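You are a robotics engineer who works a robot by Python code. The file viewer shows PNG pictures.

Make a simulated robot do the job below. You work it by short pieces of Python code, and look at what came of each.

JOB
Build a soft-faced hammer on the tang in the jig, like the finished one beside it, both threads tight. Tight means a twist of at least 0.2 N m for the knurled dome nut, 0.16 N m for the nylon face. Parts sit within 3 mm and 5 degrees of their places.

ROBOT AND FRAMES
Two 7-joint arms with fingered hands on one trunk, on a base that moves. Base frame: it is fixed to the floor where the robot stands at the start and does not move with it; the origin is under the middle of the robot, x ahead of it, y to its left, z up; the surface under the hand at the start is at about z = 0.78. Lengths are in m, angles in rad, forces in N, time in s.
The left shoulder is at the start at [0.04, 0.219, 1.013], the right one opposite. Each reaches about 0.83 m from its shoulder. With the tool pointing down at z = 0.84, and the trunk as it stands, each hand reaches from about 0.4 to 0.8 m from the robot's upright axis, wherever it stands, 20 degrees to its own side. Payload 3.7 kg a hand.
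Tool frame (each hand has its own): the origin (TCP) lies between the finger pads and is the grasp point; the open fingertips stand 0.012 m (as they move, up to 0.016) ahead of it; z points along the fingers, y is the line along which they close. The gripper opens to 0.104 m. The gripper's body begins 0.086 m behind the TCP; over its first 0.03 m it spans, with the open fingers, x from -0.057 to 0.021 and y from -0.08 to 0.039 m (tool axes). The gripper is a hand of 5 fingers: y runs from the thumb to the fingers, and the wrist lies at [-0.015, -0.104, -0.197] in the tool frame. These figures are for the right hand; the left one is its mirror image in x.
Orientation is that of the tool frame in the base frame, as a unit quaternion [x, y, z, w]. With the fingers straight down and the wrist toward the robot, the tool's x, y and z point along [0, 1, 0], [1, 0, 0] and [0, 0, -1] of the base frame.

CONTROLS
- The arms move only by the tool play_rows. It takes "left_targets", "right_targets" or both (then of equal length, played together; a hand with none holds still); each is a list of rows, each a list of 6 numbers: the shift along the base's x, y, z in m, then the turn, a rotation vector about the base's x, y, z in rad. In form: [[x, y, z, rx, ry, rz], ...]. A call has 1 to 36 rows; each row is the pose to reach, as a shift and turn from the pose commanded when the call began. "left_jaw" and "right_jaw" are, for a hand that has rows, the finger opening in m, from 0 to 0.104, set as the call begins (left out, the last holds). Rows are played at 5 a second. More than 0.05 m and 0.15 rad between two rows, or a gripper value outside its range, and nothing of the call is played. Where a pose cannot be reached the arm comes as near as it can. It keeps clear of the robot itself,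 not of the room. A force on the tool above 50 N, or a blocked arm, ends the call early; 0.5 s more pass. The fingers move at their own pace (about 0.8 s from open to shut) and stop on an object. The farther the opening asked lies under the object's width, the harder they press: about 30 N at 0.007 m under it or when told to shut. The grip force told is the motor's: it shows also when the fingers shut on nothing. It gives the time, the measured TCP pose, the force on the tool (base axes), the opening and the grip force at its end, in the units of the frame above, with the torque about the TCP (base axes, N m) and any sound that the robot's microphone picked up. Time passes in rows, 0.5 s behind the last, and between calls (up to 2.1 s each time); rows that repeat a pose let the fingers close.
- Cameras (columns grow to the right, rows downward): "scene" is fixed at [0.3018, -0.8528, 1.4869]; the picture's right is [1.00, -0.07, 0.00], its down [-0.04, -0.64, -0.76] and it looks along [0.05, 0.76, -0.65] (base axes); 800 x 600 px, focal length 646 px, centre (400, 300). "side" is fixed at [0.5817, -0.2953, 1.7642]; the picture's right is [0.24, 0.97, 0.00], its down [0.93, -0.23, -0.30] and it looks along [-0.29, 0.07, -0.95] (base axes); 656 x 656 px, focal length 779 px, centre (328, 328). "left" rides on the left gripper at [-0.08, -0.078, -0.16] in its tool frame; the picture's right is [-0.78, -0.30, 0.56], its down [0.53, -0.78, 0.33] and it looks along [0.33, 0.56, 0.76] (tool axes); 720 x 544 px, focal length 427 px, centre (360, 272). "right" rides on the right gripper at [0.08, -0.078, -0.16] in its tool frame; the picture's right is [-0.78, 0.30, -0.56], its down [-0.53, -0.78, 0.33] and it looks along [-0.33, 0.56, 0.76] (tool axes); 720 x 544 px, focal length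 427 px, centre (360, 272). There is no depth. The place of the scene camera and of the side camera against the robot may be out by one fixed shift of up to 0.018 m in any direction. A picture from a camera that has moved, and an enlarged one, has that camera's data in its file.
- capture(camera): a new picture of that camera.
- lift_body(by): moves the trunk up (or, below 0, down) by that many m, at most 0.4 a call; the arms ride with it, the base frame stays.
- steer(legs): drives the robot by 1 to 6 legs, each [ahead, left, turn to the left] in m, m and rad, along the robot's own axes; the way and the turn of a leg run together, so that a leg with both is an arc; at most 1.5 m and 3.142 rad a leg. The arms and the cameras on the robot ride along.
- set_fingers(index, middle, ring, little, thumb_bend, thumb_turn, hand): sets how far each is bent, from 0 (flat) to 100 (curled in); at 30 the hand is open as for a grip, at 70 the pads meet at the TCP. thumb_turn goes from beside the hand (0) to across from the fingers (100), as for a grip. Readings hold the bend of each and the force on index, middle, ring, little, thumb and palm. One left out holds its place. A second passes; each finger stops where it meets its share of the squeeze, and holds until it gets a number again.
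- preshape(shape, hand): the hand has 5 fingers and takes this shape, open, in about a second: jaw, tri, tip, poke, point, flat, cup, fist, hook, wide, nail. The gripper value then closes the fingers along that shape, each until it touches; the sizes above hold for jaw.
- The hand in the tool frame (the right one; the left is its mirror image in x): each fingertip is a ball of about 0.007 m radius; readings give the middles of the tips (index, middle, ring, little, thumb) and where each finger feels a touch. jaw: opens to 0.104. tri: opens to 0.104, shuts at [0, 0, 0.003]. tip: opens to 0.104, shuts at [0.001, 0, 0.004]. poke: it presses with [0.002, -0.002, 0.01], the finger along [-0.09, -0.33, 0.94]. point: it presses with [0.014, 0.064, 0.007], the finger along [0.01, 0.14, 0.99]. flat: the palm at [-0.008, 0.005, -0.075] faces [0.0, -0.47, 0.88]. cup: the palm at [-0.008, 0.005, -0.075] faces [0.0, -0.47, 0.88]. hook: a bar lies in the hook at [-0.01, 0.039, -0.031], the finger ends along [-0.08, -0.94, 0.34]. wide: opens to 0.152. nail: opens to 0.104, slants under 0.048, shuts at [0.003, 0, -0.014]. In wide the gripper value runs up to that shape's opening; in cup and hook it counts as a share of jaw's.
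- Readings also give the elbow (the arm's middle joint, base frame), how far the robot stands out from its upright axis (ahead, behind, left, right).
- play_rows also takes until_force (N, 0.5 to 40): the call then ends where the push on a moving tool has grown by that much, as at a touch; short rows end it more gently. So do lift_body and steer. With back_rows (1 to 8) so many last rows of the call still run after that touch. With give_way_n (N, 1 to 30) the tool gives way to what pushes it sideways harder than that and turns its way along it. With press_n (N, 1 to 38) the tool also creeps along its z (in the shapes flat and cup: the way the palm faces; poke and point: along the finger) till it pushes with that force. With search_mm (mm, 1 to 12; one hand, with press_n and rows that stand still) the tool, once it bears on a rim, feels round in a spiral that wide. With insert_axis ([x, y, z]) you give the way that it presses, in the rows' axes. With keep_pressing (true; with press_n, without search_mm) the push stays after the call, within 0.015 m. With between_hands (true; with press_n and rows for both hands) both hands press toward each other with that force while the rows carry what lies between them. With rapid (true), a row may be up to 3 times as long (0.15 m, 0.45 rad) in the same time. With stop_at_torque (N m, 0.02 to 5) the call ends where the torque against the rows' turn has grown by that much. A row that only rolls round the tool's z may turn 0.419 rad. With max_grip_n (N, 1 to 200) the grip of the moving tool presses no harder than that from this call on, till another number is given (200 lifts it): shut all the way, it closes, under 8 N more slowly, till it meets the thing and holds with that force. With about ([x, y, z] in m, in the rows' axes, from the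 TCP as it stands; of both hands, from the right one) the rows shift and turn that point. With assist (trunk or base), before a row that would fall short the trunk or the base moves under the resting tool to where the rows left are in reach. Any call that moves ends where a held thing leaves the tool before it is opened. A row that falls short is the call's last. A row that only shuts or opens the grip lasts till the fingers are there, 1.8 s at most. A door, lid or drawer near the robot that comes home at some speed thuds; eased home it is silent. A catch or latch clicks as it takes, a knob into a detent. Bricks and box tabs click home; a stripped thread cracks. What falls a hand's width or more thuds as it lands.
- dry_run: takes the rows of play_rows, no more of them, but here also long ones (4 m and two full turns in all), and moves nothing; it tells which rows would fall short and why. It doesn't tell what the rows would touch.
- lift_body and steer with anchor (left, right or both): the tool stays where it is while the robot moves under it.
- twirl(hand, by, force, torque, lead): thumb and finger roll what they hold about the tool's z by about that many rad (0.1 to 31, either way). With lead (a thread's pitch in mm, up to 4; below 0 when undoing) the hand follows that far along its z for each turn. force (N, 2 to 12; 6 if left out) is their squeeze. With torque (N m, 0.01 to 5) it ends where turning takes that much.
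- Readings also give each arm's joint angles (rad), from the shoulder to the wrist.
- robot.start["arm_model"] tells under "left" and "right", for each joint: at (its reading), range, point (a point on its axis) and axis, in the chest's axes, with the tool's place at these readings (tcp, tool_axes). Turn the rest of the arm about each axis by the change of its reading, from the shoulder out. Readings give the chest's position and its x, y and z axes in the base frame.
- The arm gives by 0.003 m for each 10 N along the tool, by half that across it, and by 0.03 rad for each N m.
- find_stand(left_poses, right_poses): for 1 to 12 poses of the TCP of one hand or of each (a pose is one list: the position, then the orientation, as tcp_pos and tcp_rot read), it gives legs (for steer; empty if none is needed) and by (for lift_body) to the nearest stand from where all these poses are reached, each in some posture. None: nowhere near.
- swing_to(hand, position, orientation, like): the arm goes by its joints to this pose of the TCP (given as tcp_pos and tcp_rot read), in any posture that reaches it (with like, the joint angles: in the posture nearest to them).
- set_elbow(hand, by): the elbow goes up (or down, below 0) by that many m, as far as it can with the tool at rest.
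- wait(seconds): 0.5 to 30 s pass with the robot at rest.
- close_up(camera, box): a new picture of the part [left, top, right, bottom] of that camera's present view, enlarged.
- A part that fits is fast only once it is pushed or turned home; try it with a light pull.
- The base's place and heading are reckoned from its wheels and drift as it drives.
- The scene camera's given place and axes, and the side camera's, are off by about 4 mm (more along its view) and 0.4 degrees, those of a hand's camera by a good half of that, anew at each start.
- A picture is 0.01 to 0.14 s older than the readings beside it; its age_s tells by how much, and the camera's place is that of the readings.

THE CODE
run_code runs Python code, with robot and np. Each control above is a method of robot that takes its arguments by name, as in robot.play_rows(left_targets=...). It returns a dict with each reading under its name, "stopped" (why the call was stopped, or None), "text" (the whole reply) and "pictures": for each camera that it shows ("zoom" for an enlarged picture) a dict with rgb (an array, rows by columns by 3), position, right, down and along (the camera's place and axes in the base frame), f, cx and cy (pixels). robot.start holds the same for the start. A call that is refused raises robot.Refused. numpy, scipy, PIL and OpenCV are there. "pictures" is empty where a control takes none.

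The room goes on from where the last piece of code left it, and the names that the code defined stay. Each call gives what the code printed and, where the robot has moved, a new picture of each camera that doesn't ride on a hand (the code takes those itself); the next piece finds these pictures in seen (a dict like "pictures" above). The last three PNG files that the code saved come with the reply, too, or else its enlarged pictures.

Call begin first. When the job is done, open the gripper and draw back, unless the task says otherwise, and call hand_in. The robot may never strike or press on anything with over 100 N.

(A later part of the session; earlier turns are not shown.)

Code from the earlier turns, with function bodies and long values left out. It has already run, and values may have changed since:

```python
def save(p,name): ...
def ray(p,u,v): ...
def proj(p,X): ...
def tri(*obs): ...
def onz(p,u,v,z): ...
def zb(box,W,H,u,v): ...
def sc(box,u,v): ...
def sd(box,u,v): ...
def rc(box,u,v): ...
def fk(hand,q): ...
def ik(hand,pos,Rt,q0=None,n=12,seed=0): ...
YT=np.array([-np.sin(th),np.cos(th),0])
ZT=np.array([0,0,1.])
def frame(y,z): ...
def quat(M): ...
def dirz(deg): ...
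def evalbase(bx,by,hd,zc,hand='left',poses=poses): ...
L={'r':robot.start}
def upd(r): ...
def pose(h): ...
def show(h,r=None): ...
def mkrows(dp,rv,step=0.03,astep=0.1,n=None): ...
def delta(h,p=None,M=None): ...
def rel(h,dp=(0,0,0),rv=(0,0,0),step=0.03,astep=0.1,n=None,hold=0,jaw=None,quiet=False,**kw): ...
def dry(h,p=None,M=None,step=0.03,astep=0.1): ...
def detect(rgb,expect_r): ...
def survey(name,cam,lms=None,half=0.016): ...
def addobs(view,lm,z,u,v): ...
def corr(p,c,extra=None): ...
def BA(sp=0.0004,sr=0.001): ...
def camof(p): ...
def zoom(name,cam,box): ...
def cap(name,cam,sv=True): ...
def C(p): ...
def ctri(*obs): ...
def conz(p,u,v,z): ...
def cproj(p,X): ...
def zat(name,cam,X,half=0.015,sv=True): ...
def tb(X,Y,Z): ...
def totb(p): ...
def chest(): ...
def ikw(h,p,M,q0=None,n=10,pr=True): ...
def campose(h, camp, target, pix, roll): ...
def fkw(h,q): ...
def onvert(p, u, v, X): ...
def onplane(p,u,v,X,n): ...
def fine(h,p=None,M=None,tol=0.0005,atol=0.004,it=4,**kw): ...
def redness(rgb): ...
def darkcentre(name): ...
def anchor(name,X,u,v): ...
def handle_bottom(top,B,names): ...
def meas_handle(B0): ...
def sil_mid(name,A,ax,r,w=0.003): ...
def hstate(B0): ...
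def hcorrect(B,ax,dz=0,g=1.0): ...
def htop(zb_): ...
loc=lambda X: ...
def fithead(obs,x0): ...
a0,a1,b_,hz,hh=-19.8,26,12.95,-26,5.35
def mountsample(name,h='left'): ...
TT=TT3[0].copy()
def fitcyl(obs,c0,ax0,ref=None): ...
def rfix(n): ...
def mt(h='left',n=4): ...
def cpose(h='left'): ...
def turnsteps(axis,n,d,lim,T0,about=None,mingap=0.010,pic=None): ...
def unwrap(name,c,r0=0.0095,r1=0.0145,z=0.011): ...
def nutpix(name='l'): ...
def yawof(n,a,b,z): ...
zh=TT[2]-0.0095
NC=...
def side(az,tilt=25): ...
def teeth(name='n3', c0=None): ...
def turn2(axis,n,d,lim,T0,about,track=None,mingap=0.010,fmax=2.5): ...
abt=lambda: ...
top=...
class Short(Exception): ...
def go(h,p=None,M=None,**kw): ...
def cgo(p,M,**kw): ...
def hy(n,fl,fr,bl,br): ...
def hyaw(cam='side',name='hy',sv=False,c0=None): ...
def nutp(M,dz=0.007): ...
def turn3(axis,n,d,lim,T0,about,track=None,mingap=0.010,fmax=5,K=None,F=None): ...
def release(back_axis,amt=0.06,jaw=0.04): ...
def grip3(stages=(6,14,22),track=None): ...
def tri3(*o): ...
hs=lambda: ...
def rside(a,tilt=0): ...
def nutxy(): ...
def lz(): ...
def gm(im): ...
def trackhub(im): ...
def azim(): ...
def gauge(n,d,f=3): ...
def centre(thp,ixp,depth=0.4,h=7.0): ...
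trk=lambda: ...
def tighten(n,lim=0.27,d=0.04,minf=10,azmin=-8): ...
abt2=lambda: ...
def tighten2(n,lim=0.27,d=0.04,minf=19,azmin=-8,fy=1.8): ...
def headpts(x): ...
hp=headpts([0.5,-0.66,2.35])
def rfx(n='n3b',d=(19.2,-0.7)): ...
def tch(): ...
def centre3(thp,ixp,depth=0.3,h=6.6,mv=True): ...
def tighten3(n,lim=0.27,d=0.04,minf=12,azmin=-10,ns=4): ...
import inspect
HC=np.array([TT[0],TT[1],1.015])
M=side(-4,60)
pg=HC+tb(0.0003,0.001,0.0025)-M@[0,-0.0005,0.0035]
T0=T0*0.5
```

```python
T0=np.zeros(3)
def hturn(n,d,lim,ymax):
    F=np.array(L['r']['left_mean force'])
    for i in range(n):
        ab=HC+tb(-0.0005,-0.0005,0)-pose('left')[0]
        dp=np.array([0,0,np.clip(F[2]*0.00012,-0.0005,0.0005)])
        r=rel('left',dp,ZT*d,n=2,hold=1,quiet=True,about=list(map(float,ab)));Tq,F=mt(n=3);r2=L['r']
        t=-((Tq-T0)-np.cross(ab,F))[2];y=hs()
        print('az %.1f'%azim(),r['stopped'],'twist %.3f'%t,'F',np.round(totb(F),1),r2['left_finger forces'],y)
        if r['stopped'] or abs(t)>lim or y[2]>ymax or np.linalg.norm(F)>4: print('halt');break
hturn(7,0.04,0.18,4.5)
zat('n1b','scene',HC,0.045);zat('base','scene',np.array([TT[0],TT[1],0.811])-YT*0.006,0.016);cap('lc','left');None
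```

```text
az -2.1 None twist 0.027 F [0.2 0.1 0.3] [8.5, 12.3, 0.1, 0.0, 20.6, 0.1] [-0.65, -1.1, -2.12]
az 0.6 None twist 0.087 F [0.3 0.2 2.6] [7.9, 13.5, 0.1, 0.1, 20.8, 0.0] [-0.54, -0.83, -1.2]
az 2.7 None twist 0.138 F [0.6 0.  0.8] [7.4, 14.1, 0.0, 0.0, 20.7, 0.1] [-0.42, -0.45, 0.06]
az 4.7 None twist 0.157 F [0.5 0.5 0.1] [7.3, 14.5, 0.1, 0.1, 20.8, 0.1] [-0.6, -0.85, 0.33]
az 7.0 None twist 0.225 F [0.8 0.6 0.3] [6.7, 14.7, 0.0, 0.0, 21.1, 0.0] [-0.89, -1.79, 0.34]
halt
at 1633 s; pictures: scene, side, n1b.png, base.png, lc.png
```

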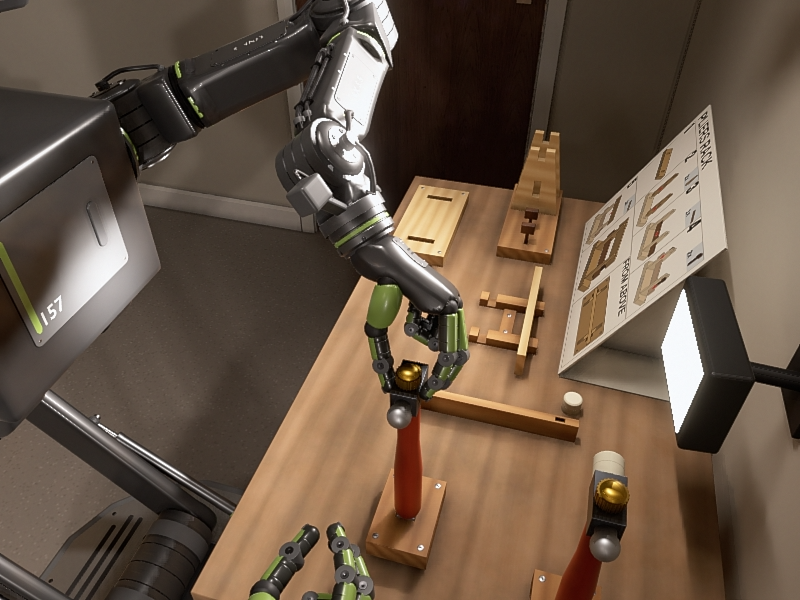

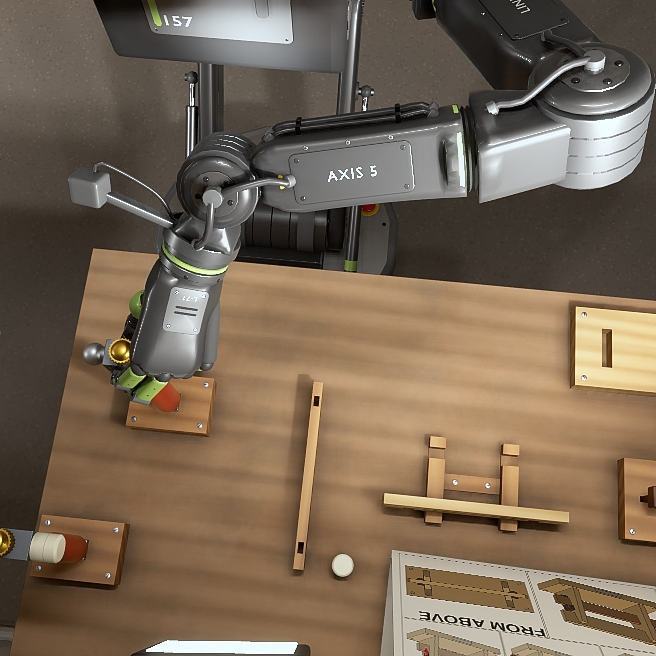

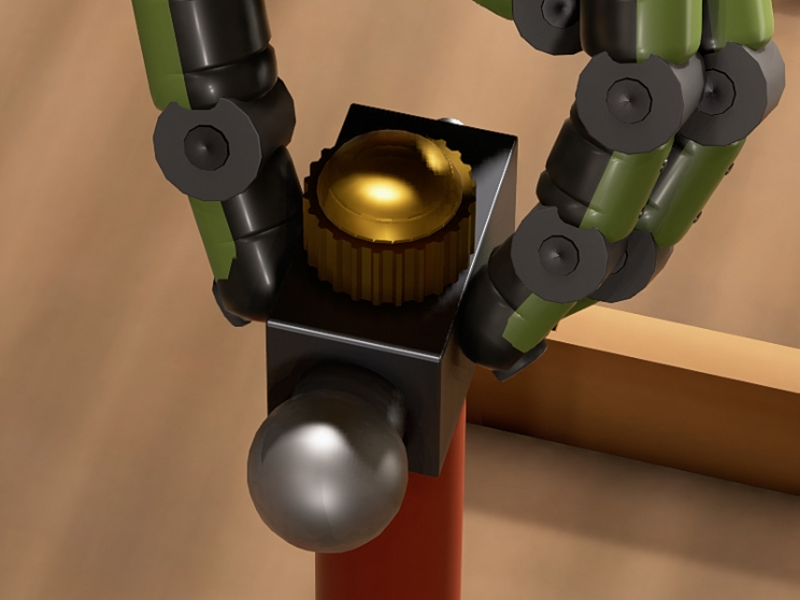

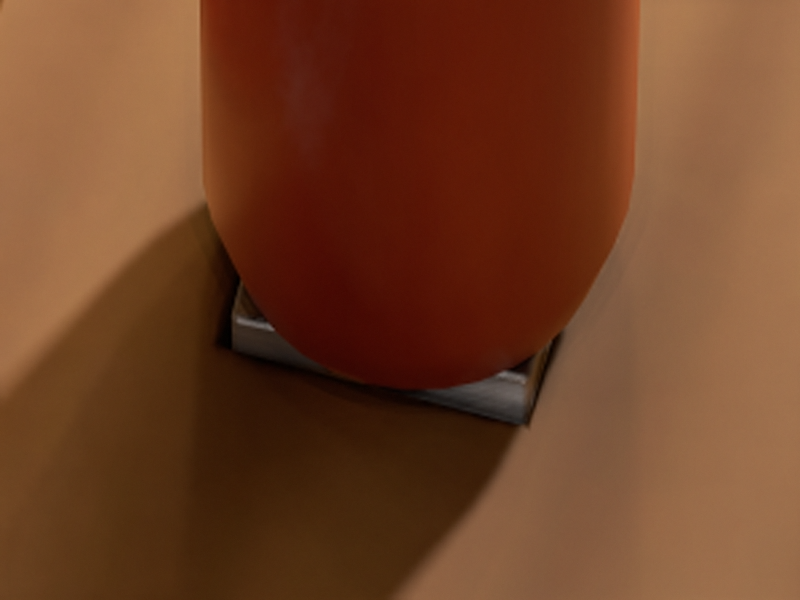

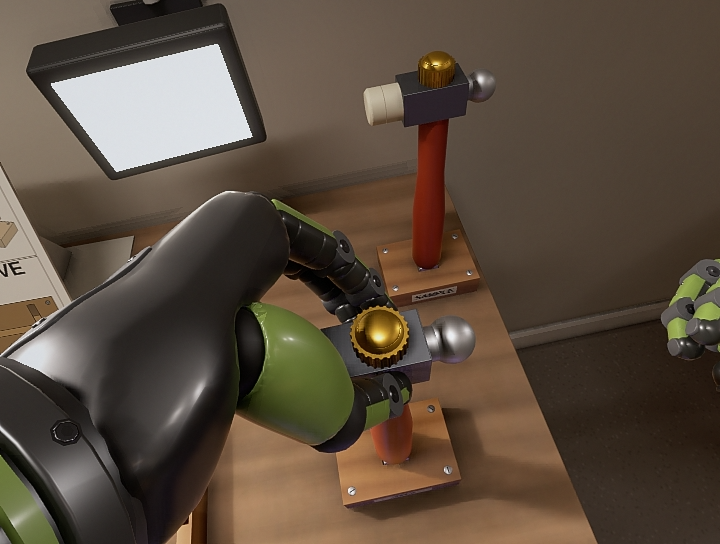

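```python
r=rel('left',hold=6,n=1,jaw=0.0,max_grip_n=30,quiet=True);Tq,F=mt(n=2);print(Tq,totb(F),L['r']['left_finger forces'],hs())
hturn(5,0.035,0.40,4.0)
zat('n1b','scene',HC,0.045);zat('base','scene',np.array([TT[0],TT[1],0.811])-YT*0.006,0.016);cap('lc','left');None
```

```text
[-0.06  -0.095 -0.305] [ 1.5712 -0.1943  0.965 ] [11.4, 19.5, 0.0, 0.0, 29.5, 0.1] [-0.72, -0.74, 0.7]
az 9.2 None twist 0.391 F [1.6 0.3 1. ] [11.1, 20.7, 0.1, 0.1, 30.2, 0.0] [-0.86, -0.93, 0.87]
az 11.0 None twist 0.417 F [ 1.5  0.4 -2.7] [11.3, 20.7, 0.0, 0.0, 30.7, 0.0] [-1.15, -1.22, 0.96]
halt
at 1640 s; pictures: scene, side, n1b.png, base.png, lc.png
```

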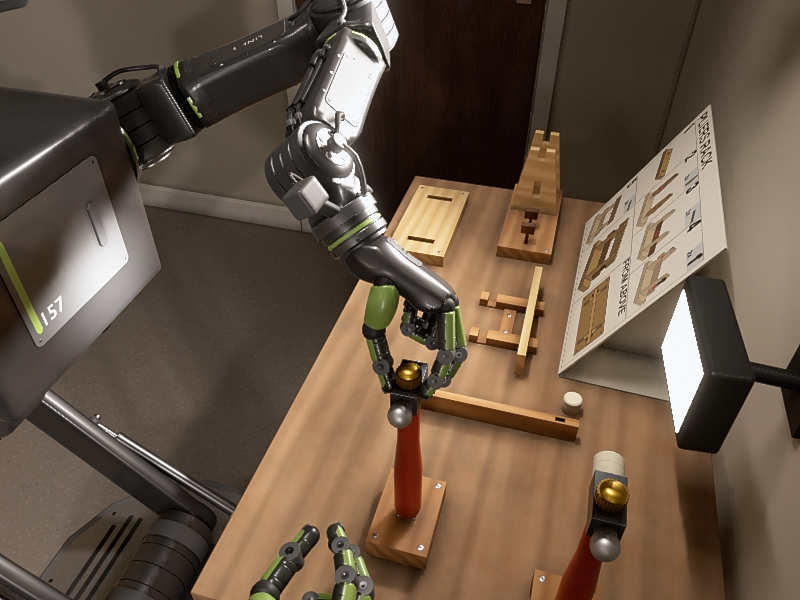

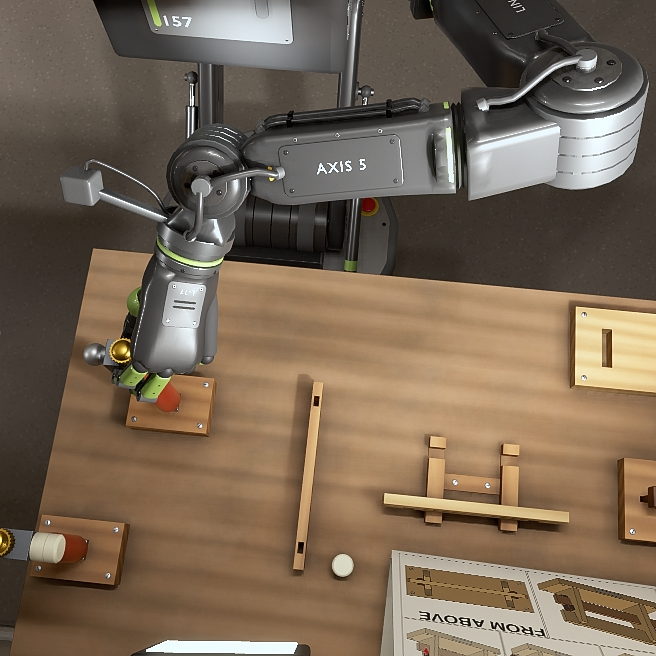

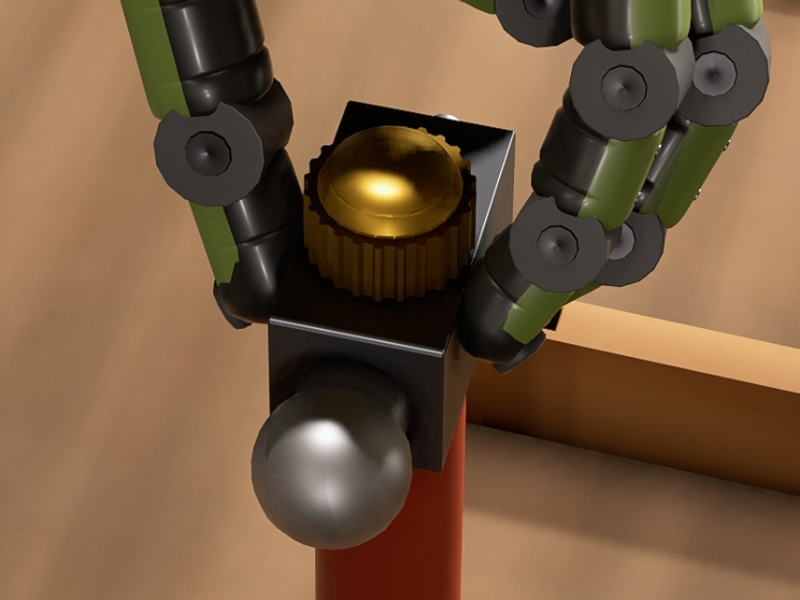

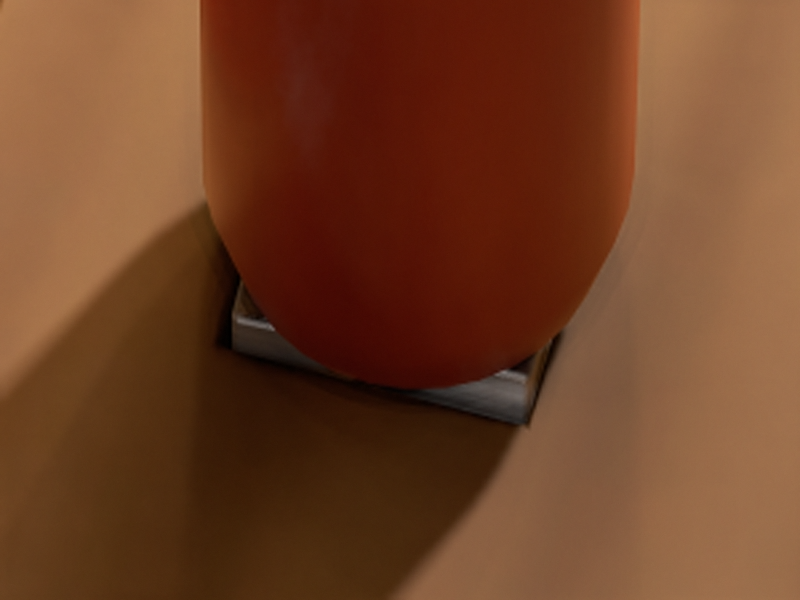

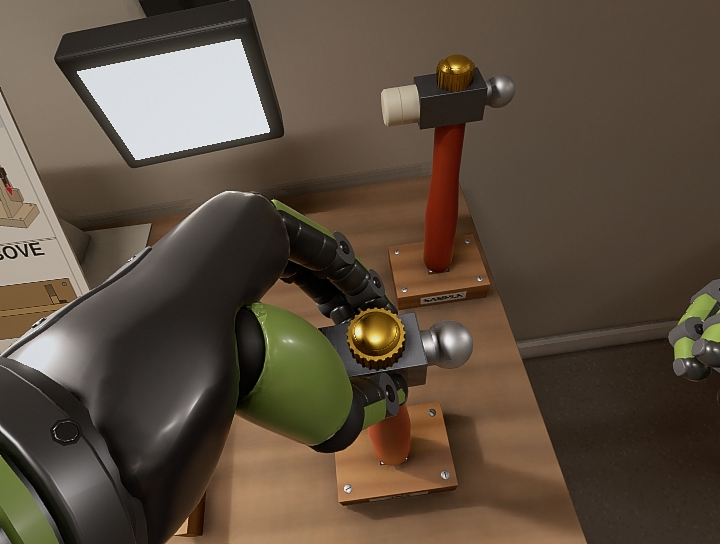

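```python
ab=lambda:list(map(float,HC+tb(-0.0005,-0.0005,0)-pose('left')[0]))
rel('left',[0,0,0],-ZT*0.09,n=3,hold=1,quiet=True,about=ab())
rel('left',hold=4,n=1,jaw=0.0,max_grip_n=15,quiet=True)
rel('left',[0,0,0],-ZT*0.07,n=3,hold=1,quiet=True,about=ab());print(mt(n=2),hs())
rel('left',hold=5,n=1,jaw=0.0,max_grip_n=5,quiet=True)
rel('left',hold=5,n=1,jaw=0.05);print(hs())
rel('left',tb(0,0,0.06),step=0.008,until_force=2,hold=1);print(hs())
upd(robot.preshape(shape='tip',hand='left'));rel('left',hold=4,n=1,jaw=0.037,max_grip_n=6)
M=side(15);go('left',nutp(M)+[0,0,0.035],M,astep=0.06,hold=1)
print(teeth(),hs(),hyaw('side'))
zat('n1b','scene',top,0.04);zat('n2b','side',top,0.04);zat('base','scene',np.array([TT[0],TT[1],0.811])-YT*0.006,0.016);None
```

```text
(array([ 0.005, -0.06 , -0.025]), array([ 0.31 , -0.045, -2.305])) [-2.46, -3.92, 0.24]
left t 1649.3 stop: None | pos [ 0.3425 -0.4338  1.0223] rot [0.78, 0.57, -0.209, 0.153] F [-0.4, 0.6, 0.1] Tq [0.0, 0.01, 0.02] gap 0.0503 grip 0.0 ff [0.0, 0.0, 0.0, 0.0, 0.0, 0.0] q [1.979, 0.497, -1.784, 1.943, 1.189, -0.956, 1.876] elb [0.3041, -0.0034, 1.2163]
[0.23, -0.23, -0.3]
left t 1652.1 stop: None | pos [ 0.3428 -0.4335  1.08  ] rot [0.78, 0.57, -0.209, 0.153] F [0.1, -0.6, 0.1] Tq [0.01, -0.01, -0.02] gap 0.0503 grip 0.1 ff [0.1, 0.1, 0.0, 0.0, 0.1, 0.0] q [2.072, 0.497, -1.714, 1.876, 1.368, -1.011, 1.754] elb [0.2881, -0.0008, 1.244]
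[0.23, -0.35, -0.35]
left t 1655.7 stop: None | pos [ 0.3428 -0.4336  1.08  ] rot [0.78, 0.57, -0.209, 0.153] F [-0.1, -0.4, -0.5] Tq [0.01, 0.03, -0.01] gap 0.0367 grip 0.1 ff [0.1, 0.0, 0.0, 0.1, 0.1, 0.1] q [2.072, 0.497, -1.714, 1.876, 1.368, -1.011, 1.756] elb [0.2881, -0.0008, 1.244]
left t 1658.4 stop: None | pos [ 0.3433 -0.432   1.0738] rot [0.622, 0.572, -0.393, 0.363] F [-0.3, 0.6, -0.2] Tq [0.03, 0.0, -0.01] gap 0.0367 grip 0.1 ff [0.0, 0.1, 0.0, 0.0, 0.1, 0.1] q [1.731, 0.693, -1.613, 2.182, 0.562, -0.908, 2.608] elb [0.3078, 0.0511, 1.1503]
(np.float64(0.2), np.float64(0.2), 6.45, np.float64(0.248)) [0.21, -0.34, -0.41] ([0.2, 0.52, -0.42], 11.8)
at 1658 s; pictures: scene, side, n1b.png, n2b.png, base.png
```

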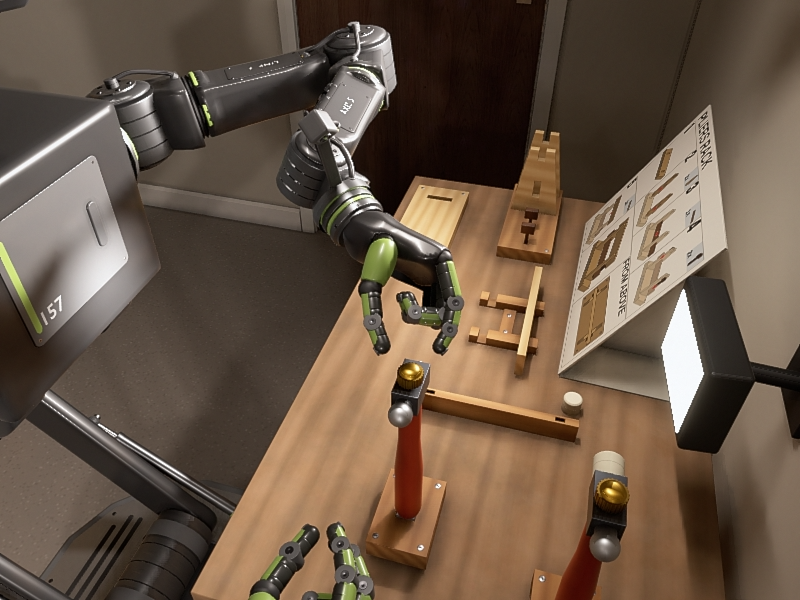

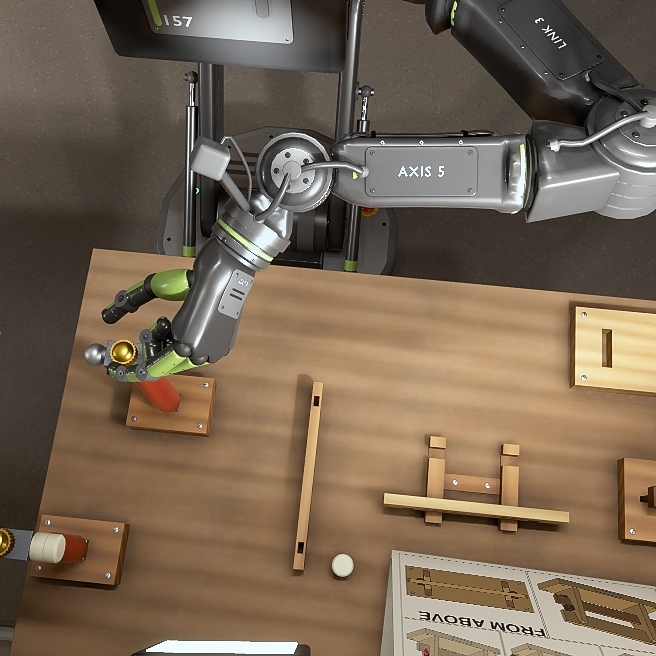

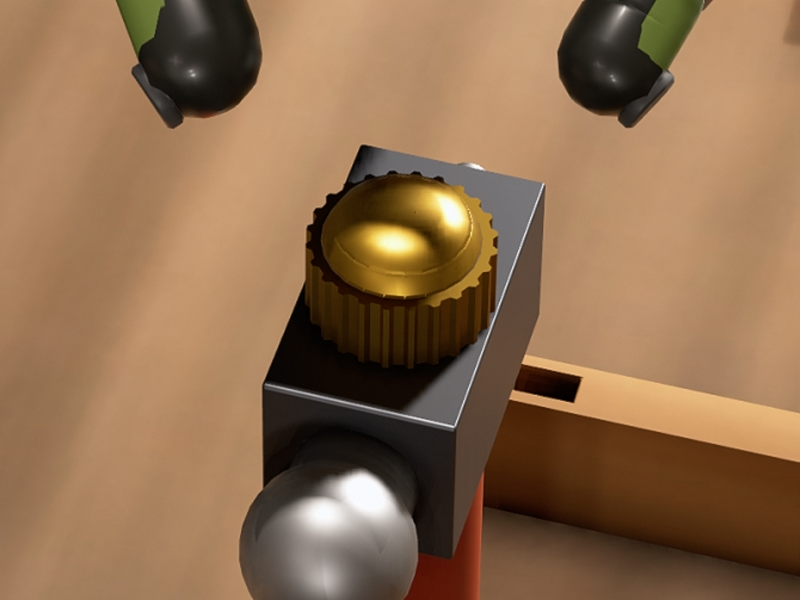

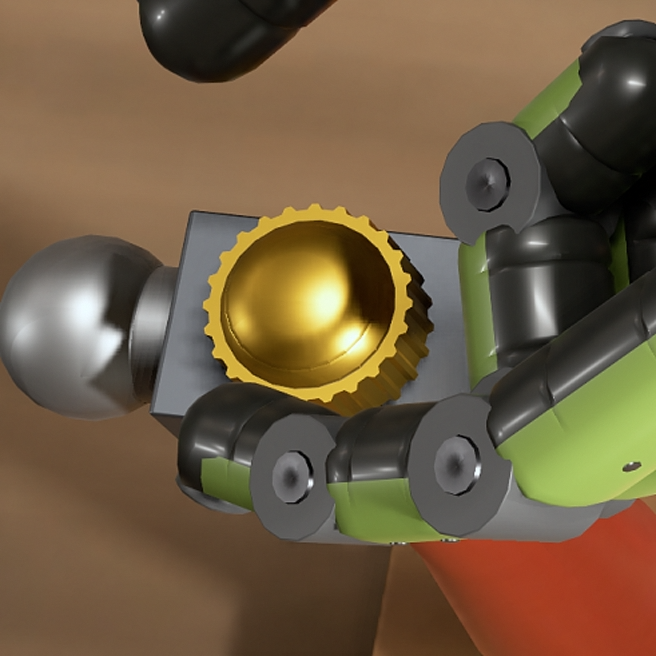

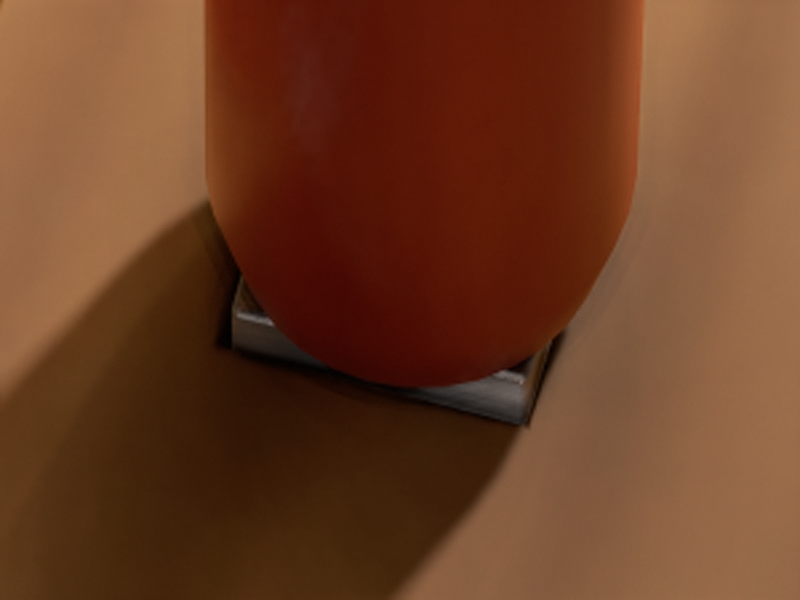

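```python
M=side(15)
r=go('left',nutp(M)+[0,0,0.010],M,step=0.006,until_force=2,hold=1)
r=go('left',nutp(M)+tb(0.0008,0.0006,-0.0005),M,step=0.003,until_force=2,hold=1)
print(azim(),teeth(),hs(),L['r']['chest position'])
zat('n1b','scene',top,0.04);zat('n2b','side',top,0.04);zat('n3b','right',top,0.04);None
```

```text
left t 1659.9 stop: None | pos [ 0.3403 -0.4314  1.047 ] rot [0.624, 0.568, -0.397, 0.362] F [-0.3, -0.1, 0.4] Tq [-0.02, -0.01, 0.01] gap 0.0367 grip 0.1 ff [0.1, 0.0, 0.0, 0.0, 0.1, 0.1] q [1.646, 0.702, -1.621, 2.194, 0.461, -0.895, 2.627] elb [0.3054, 0.0516, 1.1282]
left t 1661.1 stop: None | pos [ 0.3446 -0.432   1.0365] rot [0.62, 0.569, -0.398, 0.365] F [-0.4, 0.4, 0.0] Tq [-0.01, -0.01, 0.01] gap 0.0367 grip 0.0 ff [0.0, 0.0, 0.0, 0.0, 0.0, 0.0] q [1.592, 0.7, -1.632, 2.187, 0.384, -0.894, 2.653] elb [0.3111, 0.0506, 1.1181]
15.067389083216119 (np.float64(0.2), np.float64(0.2), 6.43, np.float64(0.283)) [0.3, -0.16, -0.47] [-0.1038, -0.2363, 1.1141]
at 1661 s; pictures: scene, side, n1b.png, n2b.png, n3b.png
```

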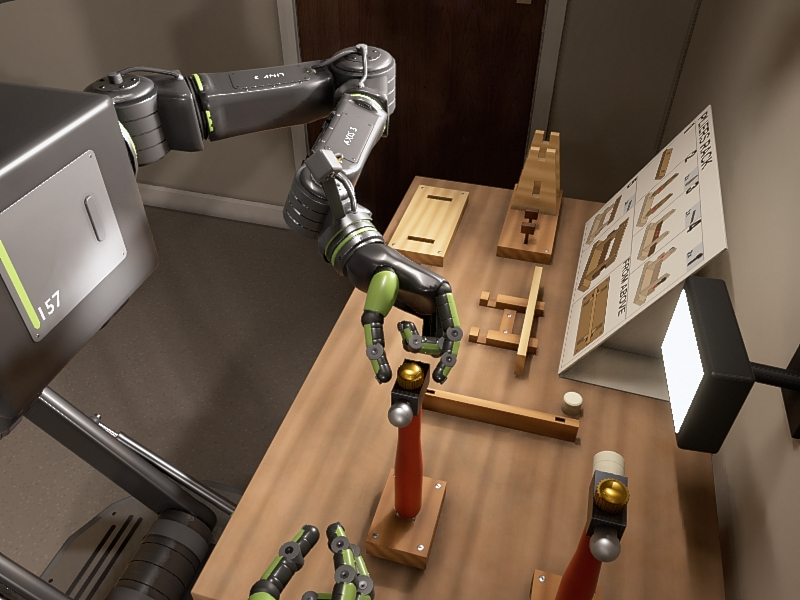

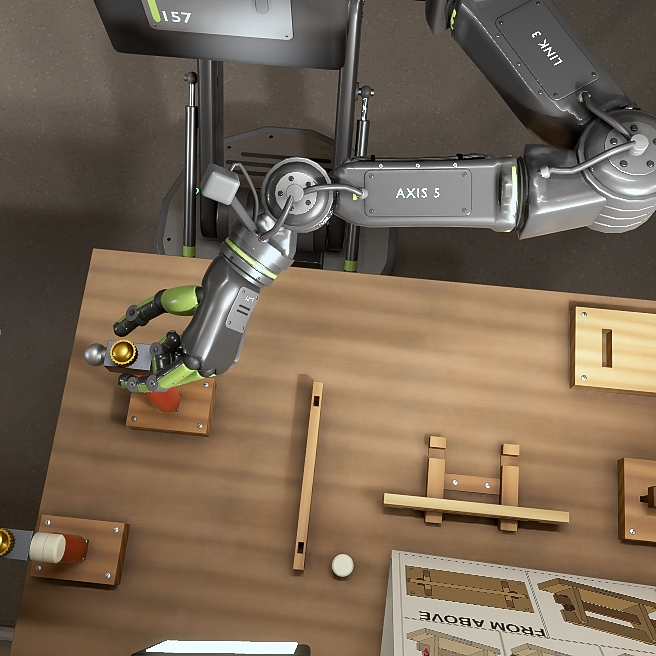

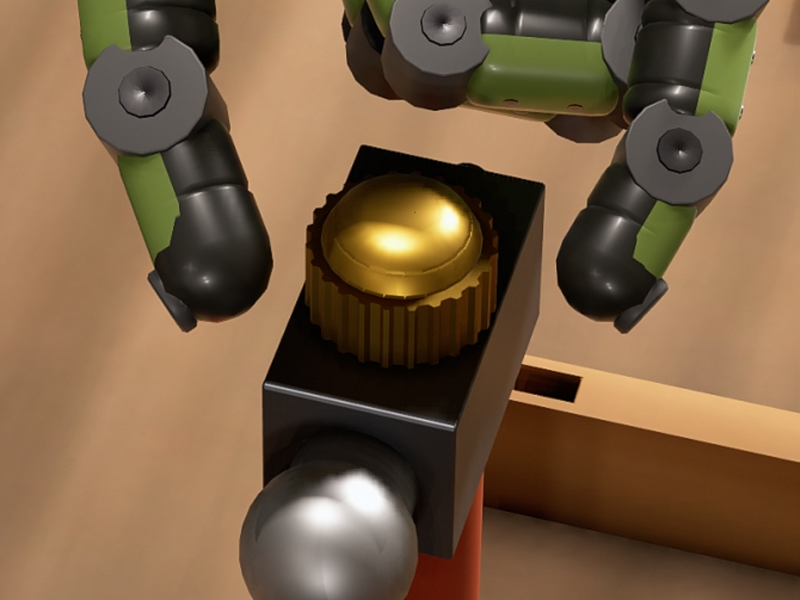

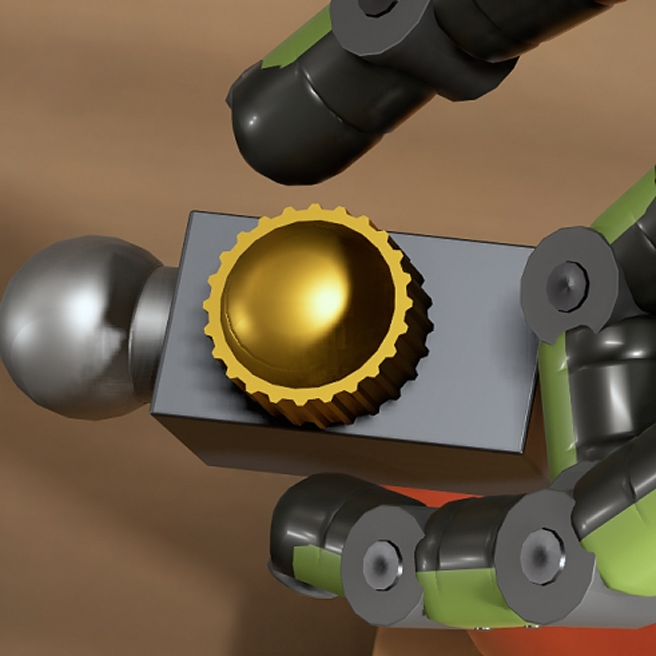

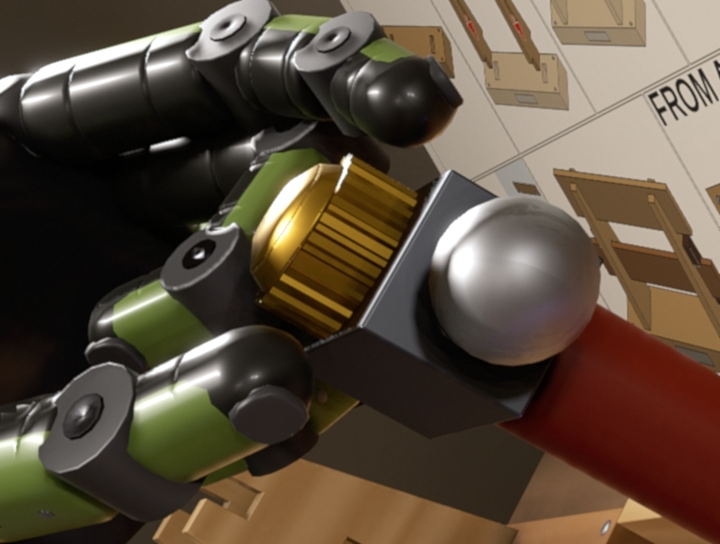

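```python
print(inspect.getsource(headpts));hp=np.array(headpts(hs()));print([np.round(cproj('n3b',x),1) for x in hp]);print(np.round([totb(x-NC)*1000 for x in hp],1))
```

```text
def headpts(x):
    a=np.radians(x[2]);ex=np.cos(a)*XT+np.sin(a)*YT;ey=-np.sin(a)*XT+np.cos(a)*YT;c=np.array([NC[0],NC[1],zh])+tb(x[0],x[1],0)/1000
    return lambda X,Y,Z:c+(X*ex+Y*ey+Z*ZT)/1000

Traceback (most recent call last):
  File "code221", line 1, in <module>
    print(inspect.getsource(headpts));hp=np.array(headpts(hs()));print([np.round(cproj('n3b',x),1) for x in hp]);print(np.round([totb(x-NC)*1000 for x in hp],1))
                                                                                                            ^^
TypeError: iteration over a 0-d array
at 1661 s; pictures: 4298_zoom.png
```

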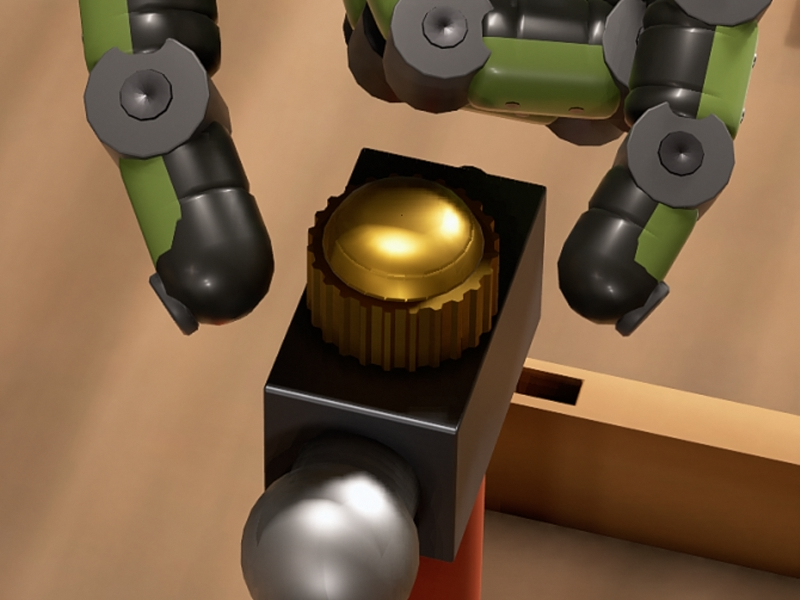

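```python
hf=headpts(hs());print(b_,a0,a1)
c1=hf(-b_,a0,0);c2=hf(b_,a0,0)
print(cproj('n3b',c1),cproj('n3b',c2),cproj('n1b',c1),cproj('n1b',c2),cproj('n2b',c1),cproj('n2b',c2))
d3=(np.array([358,326])-cproj('n3b',c1)+np.array([451,171])-cproj('n3b',c2))/2;print(d3)
rfx.__defaults__=('n3b',tuple(d3))
centre3((215,265,291,126,257,381),(608,269,322,526,407,101),depth=0.3,h=6.3,mv=False)
```

```text
12.95 -19.8 26
[347.5072 333.2965] [439.7416 173.958 ] [261.4376 385.81  ] [455.4333 430.011 ] [188.5699 208.7774] [146.375  413.1949]
[10.8756 -5.1272]
[-22.9  -7.2   6.5] [26.5  5.8  7.1] [ 1.8 -0.7  6.8] move [-0.6  0.9 -0.5]
at 1661 s; pictures: 4300_zoom.png, 4302_zoom.png
```

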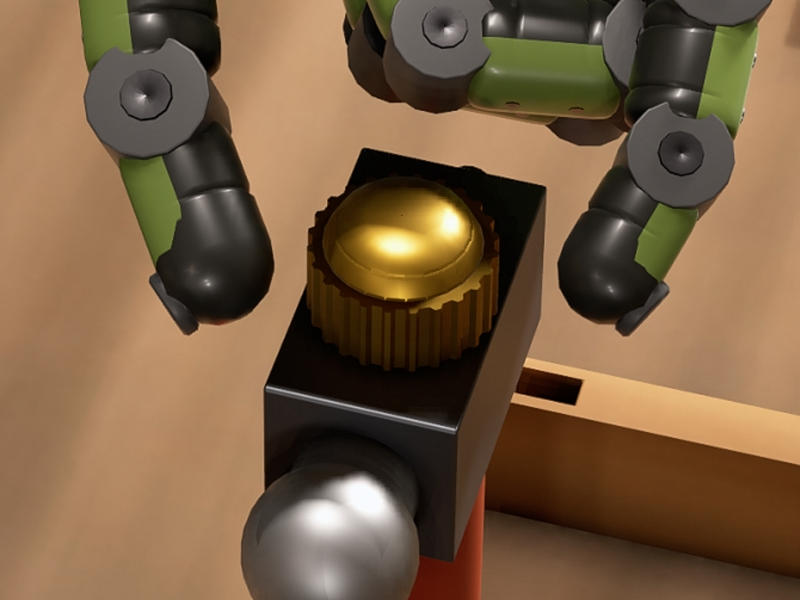

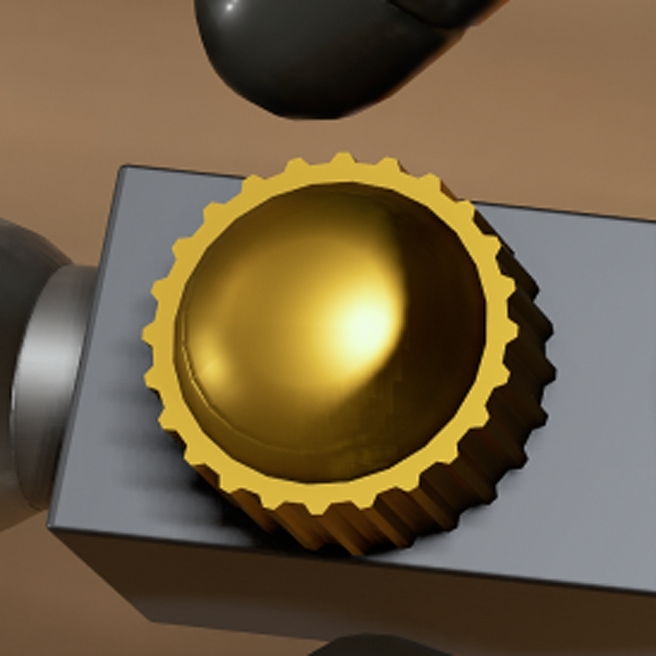

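```python
rel('left',tb(-0.0011,0.0008,-0.0006),n=3,hold=1,until_force=2)
zat('n1b','scene',top,0.04);zat('n2b','side',top,0.04);zat('n3b','right',top,0.04);print(L['r']['chest position'],azim())
```

```text
left t 1662.1 stop: None | pos [ 0.3451 -0.4308  1.0352] rot [0.62, 0.57, -0.398, 0.364] F [-0.3, 0.0, -0.5] Tq [-0.02, 0.03, 0.0] gap 0.0367 grip 0.2 ff [0.0, 0.0, 0.1, 0.0, 0.0, 0.0] q [1.592, 0.702, -1.632, 2.189, 0.386, -0.894, 2.653] elb [0.3106, 0.0531, 1.1183]
[-0.1037, -0.2363, 1.1141] 15.039219437507958
at 1662 s; pictures: scene, side, n1b.png, n2b.png, n3b.png
```

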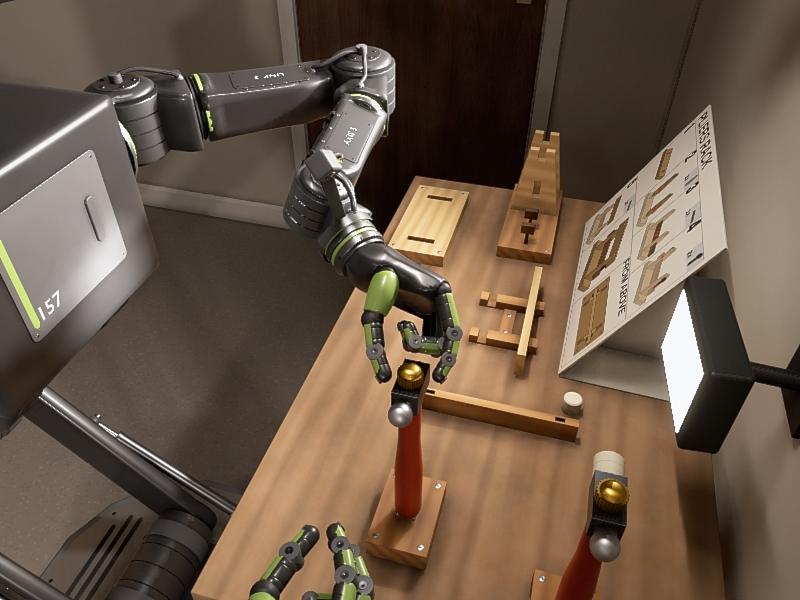

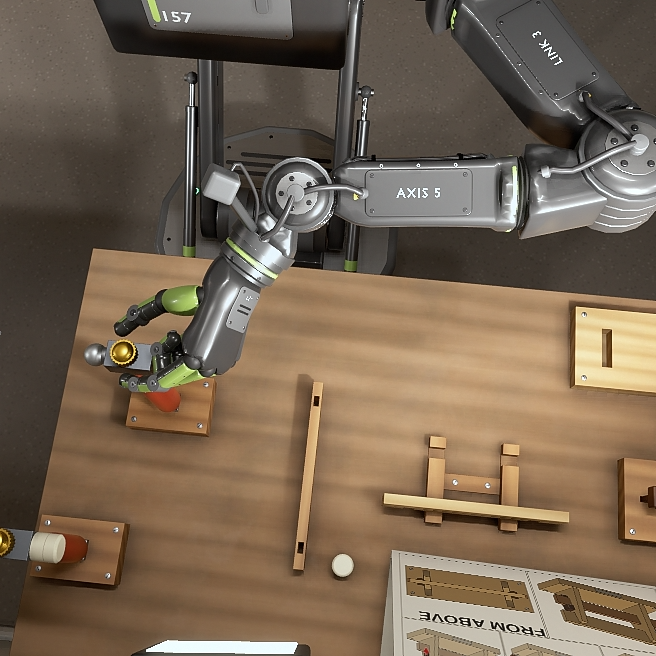

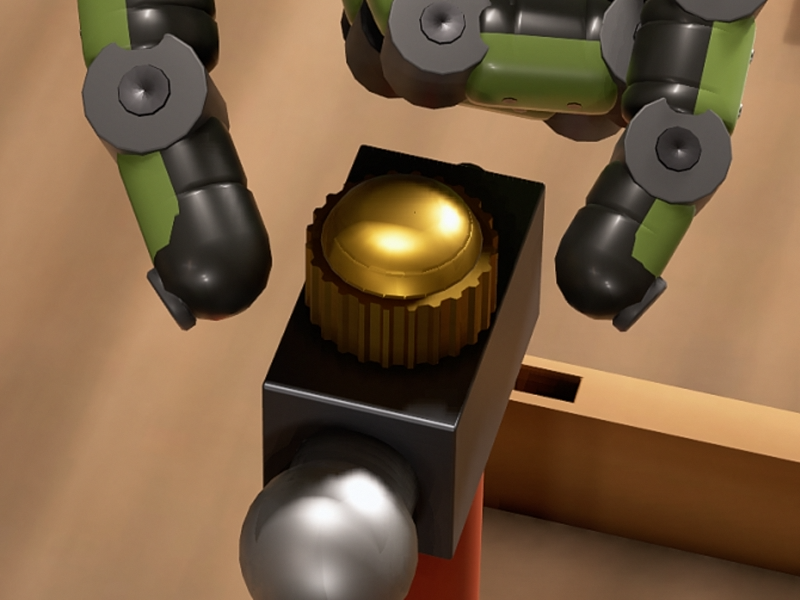

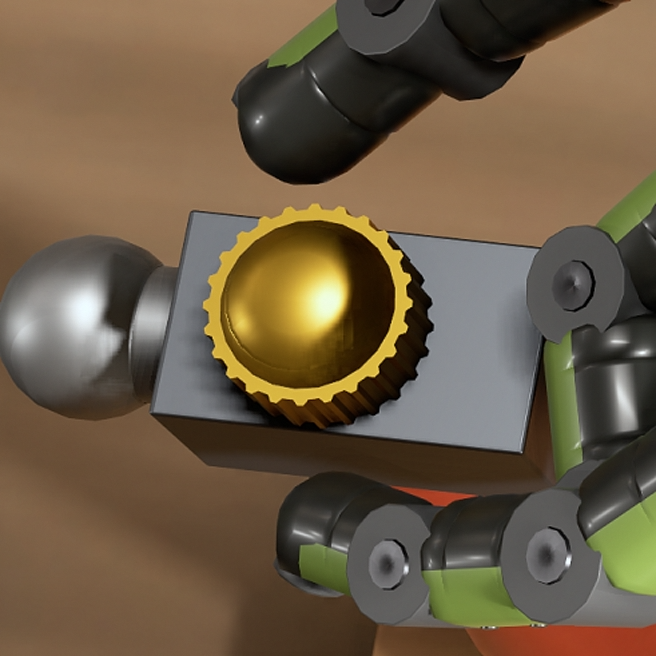

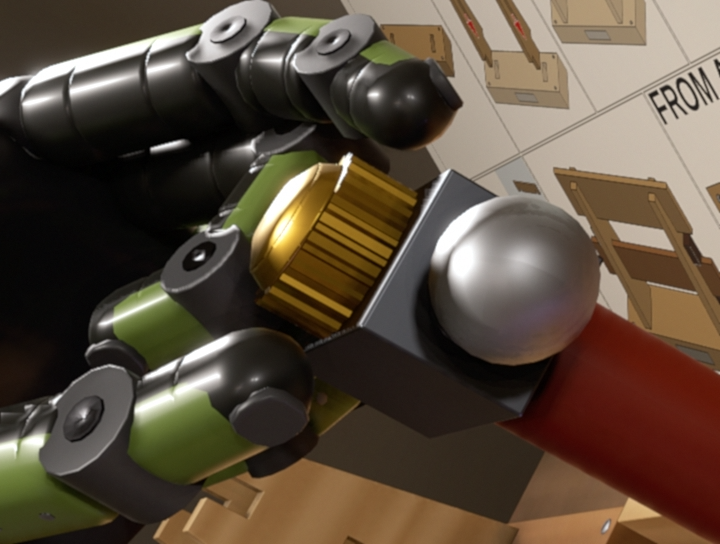

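```python
rel('left',tb(-0.0008,0.0,-0.0005),n=3,hold=1,until_force=2,quiet=True)
zat('n0b','scene',top,0.04)
T0=np.zeros(3)
ok=grip3((6,13,20),track=lambda:([float(x) for x in teeth()[:3]],hs(),tch()));print(ok)
zat('n1b','scene',top,0.04);zat('n2b','side',top,0.04);zat('n3b','right',top,0.04);print(L['r']['chest position'],azim())
```

```text
6 None [-0.01   0.01   0.005] [-0.4 -0.3 -0.1] 0.0225 [5.1, 0.1, 0.0, 0.0, 5.5, 0.0] [[-0.4, 16.9, 4.2], [-0.1, -17.7, 3.3]] ([1.8, 0.8, 6.04], [1.88, 0.37, -1.13], [[0.6, -4.9, 0.0], [-0.7, 5.6, 0.0]])
13 None [-0.015 -0.02   0.02 ] [-0.2 -0.2 -0.2] 0.0212 [11.7, 0.0, 0.1, 0.1, 11.9, 0.0] [[-0.4, 16.9, 4.2], [-0.2, -17.0, 3.3]] ([1.8, 0.8, 5.91], [1.86, 0.39, -1.25], [[0.2, -5.2, -0.4], [0.6, 4.6, -1.2]])
20 None [ 0.005 -0.035 -0.025] [-0.3 -0.5  2.4] 0.0192 [18.6, 0.1, 0.1, 0.1, 18.8, 0.0] [[-1.1, 16.0, 4.4], [-0.8, -17.8, 3.3]] ([1.6, 0.8, 4.26], [1.56, 0.41, -2.77], [[-0.4, -4.2, 0.0], [0.7, 6.2, -0.1]])
True
[-0.104, -0.2363, 1.1141] 14.971196674960954
at 1674 s; pictures: scene, side, n1b.png, n2b.png, n3b.png
```

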